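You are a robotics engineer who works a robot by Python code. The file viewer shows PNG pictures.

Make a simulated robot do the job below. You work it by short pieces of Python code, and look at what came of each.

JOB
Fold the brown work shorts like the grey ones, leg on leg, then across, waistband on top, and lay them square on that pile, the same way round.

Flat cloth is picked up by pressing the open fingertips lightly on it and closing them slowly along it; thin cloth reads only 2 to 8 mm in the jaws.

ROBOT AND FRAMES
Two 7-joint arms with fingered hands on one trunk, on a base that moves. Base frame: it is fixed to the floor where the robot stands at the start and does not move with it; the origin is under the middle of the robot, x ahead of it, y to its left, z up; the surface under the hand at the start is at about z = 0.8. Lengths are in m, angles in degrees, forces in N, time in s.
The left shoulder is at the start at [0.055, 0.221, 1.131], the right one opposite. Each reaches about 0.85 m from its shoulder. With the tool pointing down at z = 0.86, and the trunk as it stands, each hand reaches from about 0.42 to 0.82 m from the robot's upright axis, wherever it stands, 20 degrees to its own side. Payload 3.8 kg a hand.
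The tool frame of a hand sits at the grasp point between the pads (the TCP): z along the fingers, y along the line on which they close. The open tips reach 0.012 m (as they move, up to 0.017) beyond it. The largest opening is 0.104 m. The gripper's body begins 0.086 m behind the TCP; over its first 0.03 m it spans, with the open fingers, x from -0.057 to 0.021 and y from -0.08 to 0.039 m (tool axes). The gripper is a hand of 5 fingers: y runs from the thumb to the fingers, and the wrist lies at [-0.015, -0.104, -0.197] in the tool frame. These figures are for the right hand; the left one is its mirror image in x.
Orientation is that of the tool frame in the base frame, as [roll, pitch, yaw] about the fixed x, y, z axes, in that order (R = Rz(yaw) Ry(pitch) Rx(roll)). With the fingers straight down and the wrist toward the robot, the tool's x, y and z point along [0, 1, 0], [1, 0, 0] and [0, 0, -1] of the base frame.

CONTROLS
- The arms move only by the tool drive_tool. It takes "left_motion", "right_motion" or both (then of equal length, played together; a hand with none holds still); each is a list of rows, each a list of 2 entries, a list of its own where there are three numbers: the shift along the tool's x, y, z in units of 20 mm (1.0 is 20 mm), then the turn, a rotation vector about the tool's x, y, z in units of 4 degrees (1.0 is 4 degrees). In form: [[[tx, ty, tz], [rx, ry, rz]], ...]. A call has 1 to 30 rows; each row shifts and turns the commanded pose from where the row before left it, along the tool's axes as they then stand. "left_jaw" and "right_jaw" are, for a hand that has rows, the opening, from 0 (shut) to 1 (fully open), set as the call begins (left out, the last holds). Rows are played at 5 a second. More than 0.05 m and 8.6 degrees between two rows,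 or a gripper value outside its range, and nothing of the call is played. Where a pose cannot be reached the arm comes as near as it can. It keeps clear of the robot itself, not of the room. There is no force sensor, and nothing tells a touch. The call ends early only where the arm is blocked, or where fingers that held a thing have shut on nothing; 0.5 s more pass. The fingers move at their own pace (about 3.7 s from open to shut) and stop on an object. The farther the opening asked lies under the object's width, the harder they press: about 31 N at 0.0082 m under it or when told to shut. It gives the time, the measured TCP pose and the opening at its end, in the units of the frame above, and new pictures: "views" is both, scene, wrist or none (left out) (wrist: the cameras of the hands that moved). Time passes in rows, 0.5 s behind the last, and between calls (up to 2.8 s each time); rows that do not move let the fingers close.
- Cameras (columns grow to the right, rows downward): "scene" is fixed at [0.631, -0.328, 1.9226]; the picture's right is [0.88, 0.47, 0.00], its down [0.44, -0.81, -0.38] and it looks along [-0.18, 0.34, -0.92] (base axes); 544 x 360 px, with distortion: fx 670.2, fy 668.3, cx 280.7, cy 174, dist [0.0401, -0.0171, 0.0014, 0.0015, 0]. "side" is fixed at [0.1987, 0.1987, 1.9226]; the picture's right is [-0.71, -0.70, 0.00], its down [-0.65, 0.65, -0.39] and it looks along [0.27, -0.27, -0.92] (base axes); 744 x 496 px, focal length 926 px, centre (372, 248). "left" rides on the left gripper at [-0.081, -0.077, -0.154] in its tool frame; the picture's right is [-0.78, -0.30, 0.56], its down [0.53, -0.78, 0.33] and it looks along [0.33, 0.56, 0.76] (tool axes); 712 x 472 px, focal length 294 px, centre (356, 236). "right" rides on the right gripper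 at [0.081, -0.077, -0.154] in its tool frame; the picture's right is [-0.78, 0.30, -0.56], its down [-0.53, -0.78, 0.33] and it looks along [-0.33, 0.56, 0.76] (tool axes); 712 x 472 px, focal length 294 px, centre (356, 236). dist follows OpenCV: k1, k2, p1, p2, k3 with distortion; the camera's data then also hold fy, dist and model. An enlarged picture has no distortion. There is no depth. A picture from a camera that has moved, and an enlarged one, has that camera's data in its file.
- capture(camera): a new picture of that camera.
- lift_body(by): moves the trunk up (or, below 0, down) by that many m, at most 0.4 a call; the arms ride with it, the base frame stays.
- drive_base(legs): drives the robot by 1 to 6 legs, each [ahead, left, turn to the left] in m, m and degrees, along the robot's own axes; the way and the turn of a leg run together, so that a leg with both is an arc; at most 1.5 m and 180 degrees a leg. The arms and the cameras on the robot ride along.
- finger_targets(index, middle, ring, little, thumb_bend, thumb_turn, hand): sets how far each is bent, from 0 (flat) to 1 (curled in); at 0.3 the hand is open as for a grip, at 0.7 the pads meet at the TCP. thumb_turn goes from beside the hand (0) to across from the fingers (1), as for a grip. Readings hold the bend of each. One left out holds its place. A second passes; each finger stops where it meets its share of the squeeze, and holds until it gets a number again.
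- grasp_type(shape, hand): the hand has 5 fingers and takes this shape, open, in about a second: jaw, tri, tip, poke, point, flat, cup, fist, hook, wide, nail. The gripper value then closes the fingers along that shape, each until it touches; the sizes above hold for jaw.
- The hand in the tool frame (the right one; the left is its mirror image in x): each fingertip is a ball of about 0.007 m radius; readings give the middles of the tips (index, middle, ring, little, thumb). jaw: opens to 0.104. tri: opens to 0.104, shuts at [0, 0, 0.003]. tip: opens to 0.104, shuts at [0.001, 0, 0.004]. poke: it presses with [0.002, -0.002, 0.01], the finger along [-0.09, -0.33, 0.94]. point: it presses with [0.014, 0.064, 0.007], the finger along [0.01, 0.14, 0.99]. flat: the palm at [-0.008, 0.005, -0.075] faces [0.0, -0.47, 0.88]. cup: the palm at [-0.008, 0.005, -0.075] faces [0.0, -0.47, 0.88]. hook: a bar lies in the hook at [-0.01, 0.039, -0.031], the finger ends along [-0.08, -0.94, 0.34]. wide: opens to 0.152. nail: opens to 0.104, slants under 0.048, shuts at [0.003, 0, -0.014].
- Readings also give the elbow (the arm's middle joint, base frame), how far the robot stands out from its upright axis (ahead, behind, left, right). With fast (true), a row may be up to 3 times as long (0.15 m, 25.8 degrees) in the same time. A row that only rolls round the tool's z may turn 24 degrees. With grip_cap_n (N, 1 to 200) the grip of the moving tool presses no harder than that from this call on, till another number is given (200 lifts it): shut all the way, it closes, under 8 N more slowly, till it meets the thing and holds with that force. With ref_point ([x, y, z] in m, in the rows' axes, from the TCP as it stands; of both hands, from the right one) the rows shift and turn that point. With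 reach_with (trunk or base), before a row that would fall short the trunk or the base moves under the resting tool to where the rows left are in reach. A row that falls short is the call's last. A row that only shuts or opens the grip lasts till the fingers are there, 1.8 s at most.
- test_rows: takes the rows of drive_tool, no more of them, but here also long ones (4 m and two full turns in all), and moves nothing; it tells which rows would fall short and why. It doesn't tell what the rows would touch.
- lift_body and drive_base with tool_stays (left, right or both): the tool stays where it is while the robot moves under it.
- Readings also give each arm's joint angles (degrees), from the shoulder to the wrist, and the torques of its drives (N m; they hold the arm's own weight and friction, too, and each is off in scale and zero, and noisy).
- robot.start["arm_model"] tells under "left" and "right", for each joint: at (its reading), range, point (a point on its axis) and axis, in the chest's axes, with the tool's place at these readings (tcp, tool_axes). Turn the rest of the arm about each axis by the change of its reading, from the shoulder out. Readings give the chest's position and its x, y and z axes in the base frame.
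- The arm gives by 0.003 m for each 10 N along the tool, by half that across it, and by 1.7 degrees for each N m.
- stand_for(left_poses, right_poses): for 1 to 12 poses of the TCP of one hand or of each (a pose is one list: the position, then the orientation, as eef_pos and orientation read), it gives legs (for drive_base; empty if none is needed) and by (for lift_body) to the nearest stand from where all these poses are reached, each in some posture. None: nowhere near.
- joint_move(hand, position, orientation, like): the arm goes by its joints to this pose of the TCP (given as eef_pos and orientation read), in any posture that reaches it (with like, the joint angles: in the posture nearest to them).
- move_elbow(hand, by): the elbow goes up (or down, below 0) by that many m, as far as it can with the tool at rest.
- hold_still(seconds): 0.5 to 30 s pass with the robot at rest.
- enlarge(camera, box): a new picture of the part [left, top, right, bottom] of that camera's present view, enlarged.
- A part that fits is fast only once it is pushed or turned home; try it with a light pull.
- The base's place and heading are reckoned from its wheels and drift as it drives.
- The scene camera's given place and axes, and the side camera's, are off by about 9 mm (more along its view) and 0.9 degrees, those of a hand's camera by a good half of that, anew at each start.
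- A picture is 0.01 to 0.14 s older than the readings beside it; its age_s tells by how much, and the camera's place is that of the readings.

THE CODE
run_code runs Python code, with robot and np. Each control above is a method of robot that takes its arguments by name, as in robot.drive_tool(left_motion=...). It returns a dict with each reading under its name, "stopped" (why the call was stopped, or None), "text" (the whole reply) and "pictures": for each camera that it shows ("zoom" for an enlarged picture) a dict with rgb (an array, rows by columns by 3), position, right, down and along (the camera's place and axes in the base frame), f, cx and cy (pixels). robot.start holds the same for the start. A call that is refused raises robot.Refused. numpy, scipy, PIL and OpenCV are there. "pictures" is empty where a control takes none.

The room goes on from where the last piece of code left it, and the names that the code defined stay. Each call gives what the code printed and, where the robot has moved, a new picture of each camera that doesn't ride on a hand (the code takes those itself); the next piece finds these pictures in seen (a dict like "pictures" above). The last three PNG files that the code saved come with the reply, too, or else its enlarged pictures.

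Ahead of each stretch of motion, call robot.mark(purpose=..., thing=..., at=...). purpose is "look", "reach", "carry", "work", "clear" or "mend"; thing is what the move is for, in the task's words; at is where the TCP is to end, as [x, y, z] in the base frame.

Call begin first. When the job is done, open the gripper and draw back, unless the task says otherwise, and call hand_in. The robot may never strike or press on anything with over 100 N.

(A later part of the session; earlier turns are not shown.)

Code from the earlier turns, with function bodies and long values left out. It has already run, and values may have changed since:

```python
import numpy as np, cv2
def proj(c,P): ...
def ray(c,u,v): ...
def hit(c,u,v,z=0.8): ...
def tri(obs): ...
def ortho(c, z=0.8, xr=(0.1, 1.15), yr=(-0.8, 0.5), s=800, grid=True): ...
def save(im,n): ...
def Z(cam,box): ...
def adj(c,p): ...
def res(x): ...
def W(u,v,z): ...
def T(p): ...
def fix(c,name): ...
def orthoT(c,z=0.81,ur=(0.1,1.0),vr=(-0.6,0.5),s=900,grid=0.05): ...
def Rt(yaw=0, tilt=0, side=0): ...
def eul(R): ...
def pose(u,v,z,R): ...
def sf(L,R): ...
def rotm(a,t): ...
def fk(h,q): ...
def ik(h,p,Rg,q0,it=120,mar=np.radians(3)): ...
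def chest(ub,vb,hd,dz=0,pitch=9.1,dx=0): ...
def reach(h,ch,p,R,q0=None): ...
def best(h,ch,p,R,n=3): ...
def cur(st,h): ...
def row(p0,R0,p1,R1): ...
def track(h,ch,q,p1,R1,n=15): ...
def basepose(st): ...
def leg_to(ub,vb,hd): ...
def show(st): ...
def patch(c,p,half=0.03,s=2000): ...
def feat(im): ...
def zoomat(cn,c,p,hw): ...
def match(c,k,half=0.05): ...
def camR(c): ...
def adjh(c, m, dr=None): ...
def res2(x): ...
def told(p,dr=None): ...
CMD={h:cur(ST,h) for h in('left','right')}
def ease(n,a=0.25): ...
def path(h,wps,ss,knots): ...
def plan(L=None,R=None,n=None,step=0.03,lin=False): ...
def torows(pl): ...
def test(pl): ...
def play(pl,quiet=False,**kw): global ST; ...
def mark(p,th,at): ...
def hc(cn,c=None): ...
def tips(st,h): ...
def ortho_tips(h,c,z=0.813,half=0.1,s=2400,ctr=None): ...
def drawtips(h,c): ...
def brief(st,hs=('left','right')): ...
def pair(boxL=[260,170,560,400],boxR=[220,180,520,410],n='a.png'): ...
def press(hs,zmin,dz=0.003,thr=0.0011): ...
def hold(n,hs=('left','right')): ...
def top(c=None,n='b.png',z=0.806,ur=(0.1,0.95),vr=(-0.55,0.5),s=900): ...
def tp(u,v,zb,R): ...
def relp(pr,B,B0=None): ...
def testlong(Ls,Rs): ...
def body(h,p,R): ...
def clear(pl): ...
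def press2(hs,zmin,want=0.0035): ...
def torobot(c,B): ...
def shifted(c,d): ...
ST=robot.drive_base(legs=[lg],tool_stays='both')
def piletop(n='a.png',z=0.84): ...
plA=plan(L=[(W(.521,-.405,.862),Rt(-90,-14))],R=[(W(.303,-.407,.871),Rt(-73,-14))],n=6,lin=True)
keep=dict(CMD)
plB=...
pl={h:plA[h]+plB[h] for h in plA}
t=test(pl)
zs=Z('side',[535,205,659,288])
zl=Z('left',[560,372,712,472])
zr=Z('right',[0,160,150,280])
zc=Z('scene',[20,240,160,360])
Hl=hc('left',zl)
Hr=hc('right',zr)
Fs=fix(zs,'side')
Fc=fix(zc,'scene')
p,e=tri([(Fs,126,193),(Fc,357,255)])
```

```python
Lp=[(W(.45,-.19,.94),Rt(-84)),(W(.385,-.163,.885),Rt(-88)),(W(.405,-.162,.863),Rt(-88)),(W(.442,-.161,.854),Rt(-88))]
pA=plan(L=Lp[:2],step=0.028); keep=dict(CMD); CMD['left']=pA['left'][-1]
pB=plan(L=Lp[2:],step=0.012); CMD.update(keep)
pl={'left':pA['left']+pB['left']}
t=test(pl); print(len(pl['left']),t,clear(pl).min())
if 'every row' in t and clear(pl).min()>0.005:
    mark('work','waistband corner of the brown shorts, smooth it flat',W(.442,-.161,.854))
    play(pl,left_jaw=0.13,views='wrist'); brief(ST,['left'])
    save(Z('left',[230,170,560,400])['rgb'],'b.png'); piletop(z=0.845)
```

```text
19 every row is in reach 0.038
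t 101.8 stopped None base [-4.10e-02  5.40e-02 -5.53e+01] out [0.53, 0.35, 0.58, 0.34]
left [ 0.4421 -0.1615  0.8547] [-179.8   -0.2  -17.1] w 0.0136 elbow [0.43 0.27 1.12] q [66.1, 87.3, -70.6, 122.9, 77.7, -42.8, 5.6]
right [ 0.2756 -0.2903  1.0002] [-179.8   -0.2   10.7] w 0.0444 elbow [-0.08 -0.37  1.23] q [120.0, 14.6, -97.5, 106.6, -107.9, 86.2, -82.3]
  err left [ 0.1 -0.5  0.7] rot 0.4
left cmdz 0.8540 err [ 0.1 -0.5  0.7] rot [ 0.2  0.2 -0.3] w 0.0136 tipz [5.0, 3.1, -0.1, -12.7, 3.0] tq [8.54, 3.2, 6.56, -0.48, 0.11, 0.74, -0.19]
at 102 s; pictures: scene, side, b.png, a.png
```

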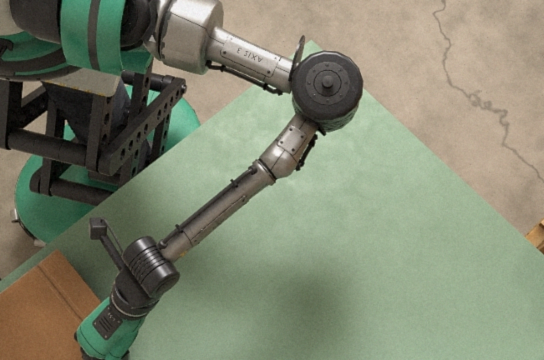

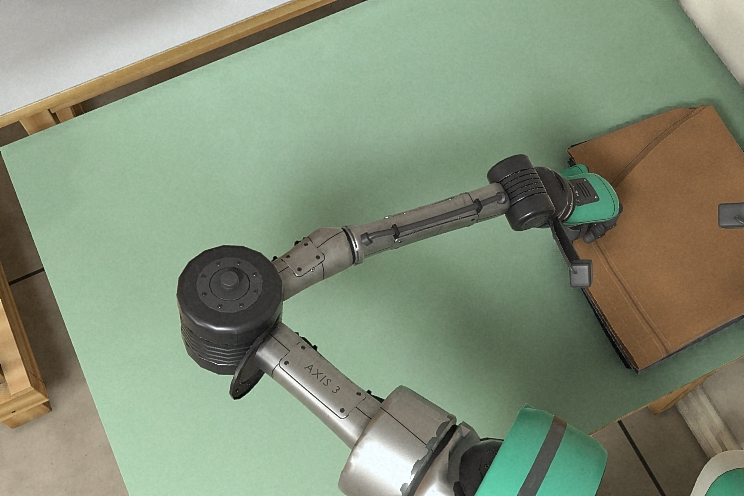

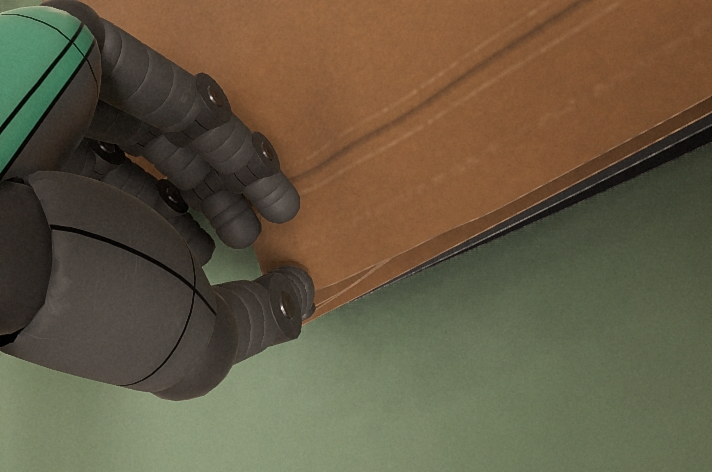

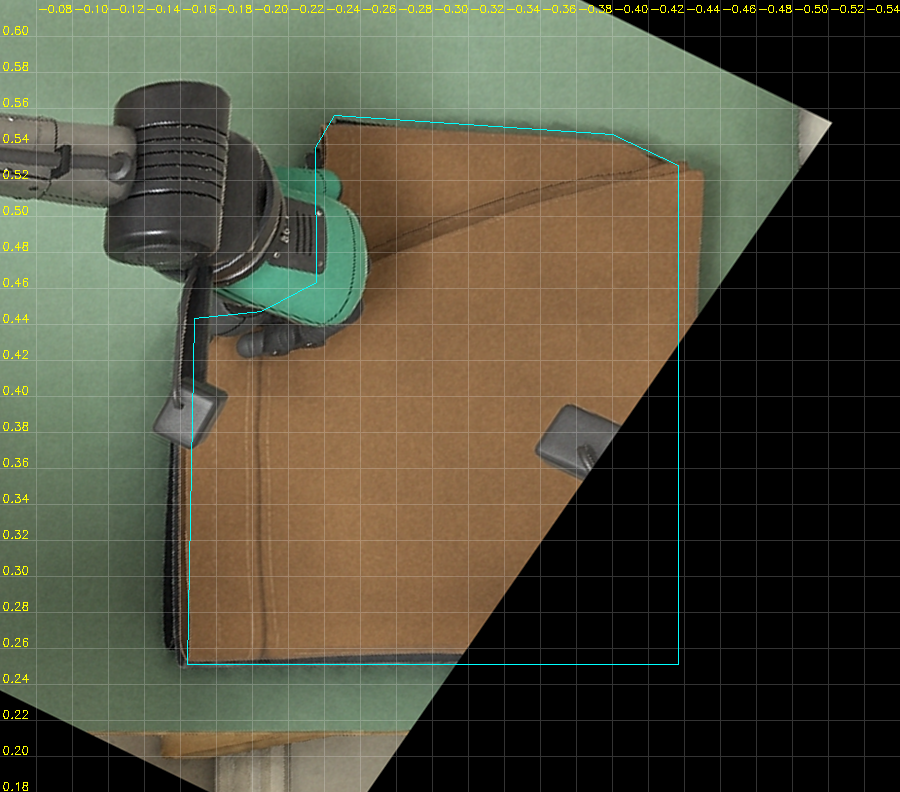

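```python
Lp=[(W(.447,-.160,.91),Rt(-86)),(W(.52,-.03,1.03),Rt(-66))]; Rp=[(W(.268,-.285,1.02),Rt(-59)),(W(.21,-.25,1.07),Rt(-56))]
pl=plan(L=Lp,R=Rp,step=0.028); t=test(pl); print(len(pl['left']),t,clear(pl).min())
if 'every row' in t and clear(pl).min()>0.005:
    mark('clear','brown work shorts on the pile',W(.52,-.03,1.03))
    play(pl,left_jaw=1,right_jaw=1,views='wrist')
    piletop(z=0.848)
    save(np.vstack([ST['pictures']['left']['rgb'],ST['pictures']['right']['rgb']]),'b.png')
    save(Z('side',[535,205,659,288])['rgb'],'c.png')
```

```text
12 every row is in reach 0.084
t 104.7 stopped None base [-4.10e-02  5.40e-02 -5.53e+01] out [0.47, 0.35, 0.56, 0.36]
left [ 0.5199 -0.0306  1.0304] [180.   -0.4   4.6] w 0.104 elbow [0.35 0.36 1.17] q [85.9, 113.4, -61.9, 125.1, 100.8, -62.9, 3.9]
right [ 0.21   -0.2504  1.071 ] [180.   -0.2  14.5] w 0.098 elbow [-0.13 -0.37  1.26] q [127.1, 22.9, -87.9, 119.7, -97.9, 93.1, -82.8]
  err left [-0.1 -0.6  0.4] rot 0.4
  err right [-0.  -0.4  1. ] rot 0.2
at 107 s; pictures: scene, side, a.png, b.png, c.png
```

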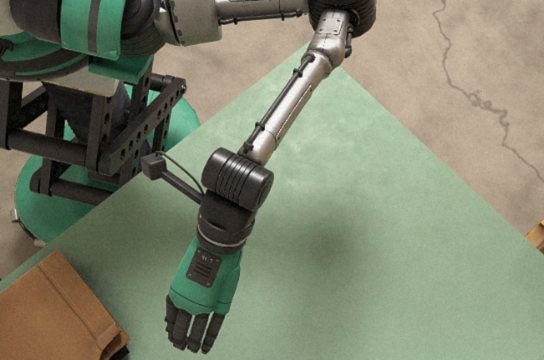

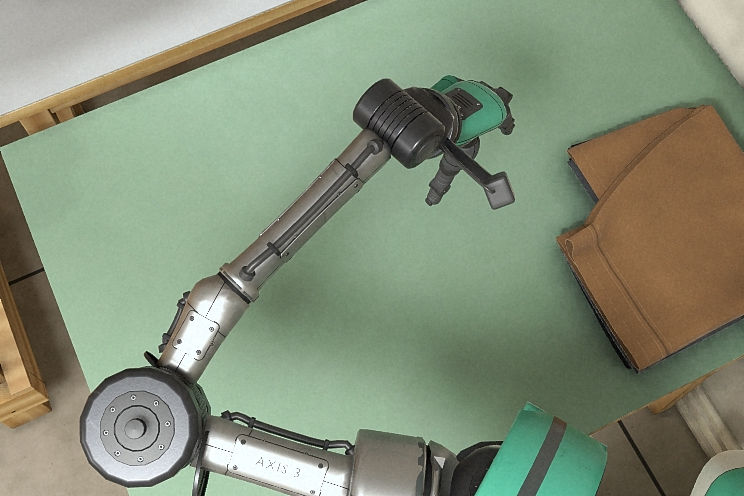

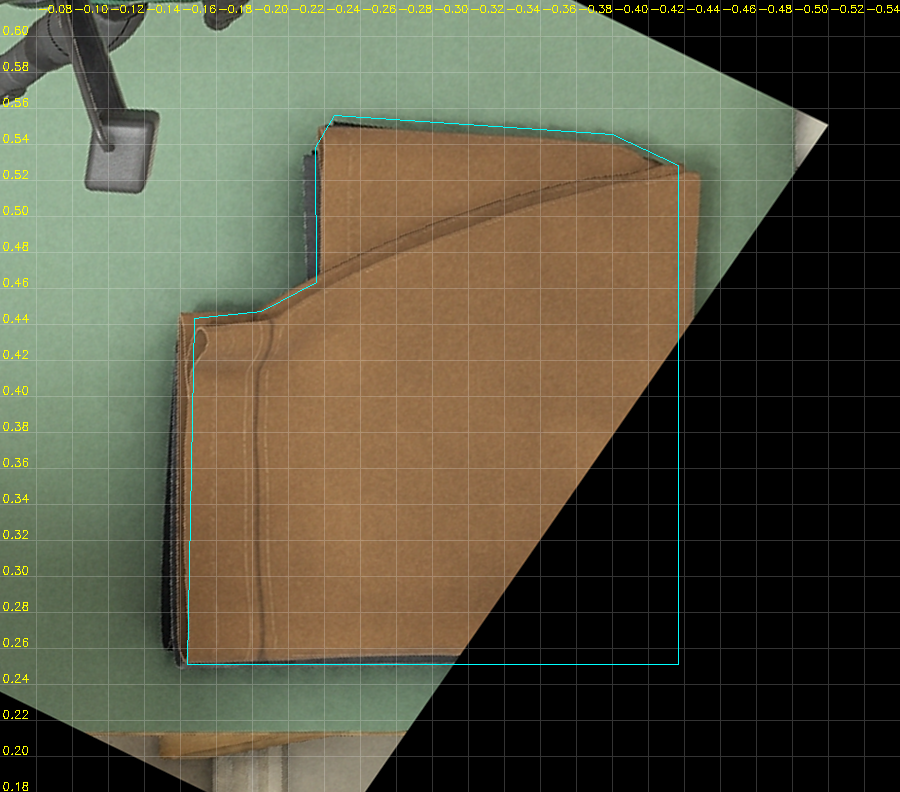

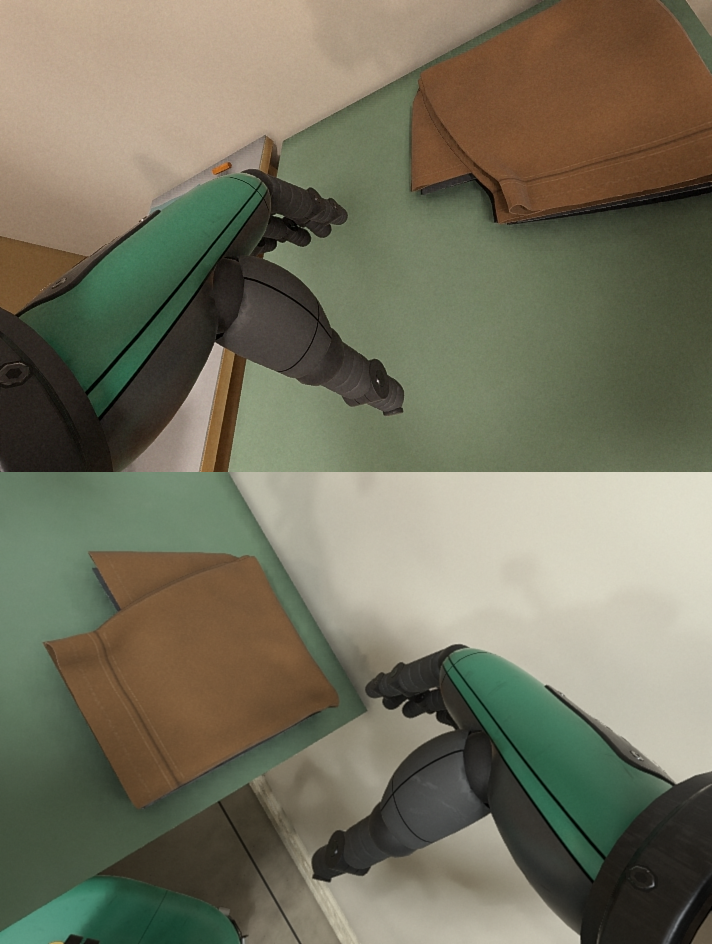

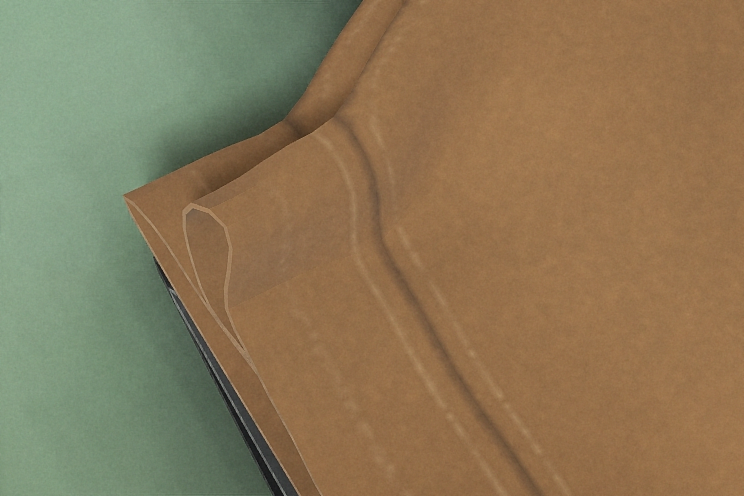

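```python
save(Z('left',[390,0,712,240])['rgb'],'a.png'); save(Z('right',[20,60,380,350])['rgb'],'b.png'); save(Z('scene',[0,235,170,360])['rgb'],'c.png')
```

```text
at 111 s; pictures: a.png, b.png, c.png
```

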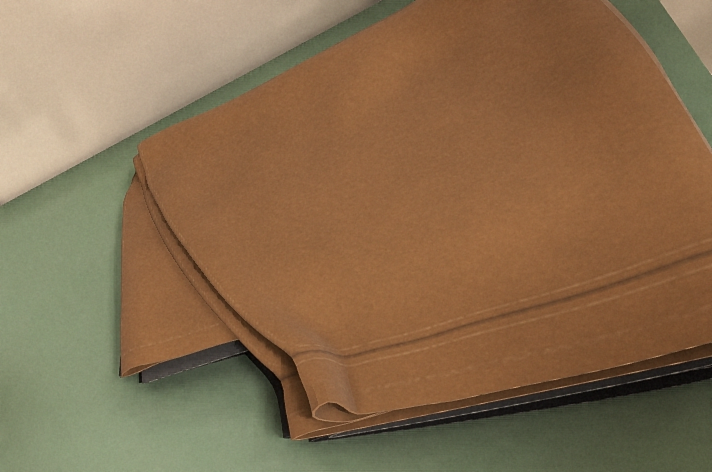

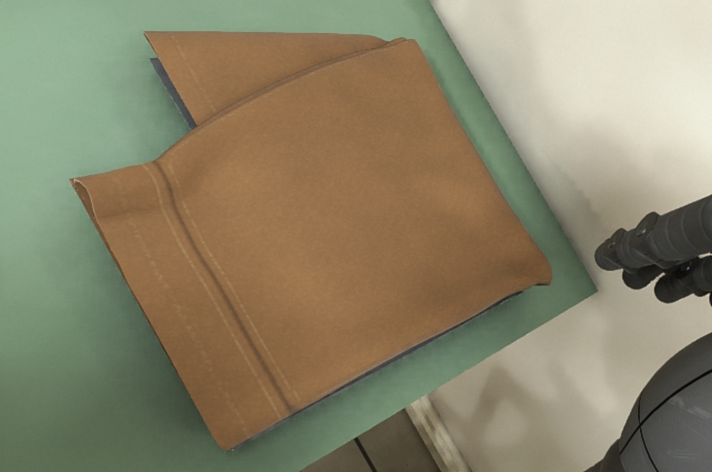

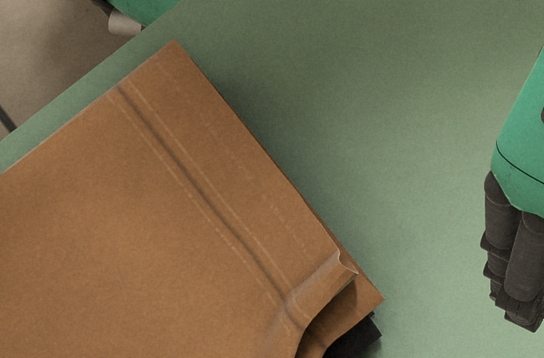

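Request:
hand_in()

```text
Handed in.
```

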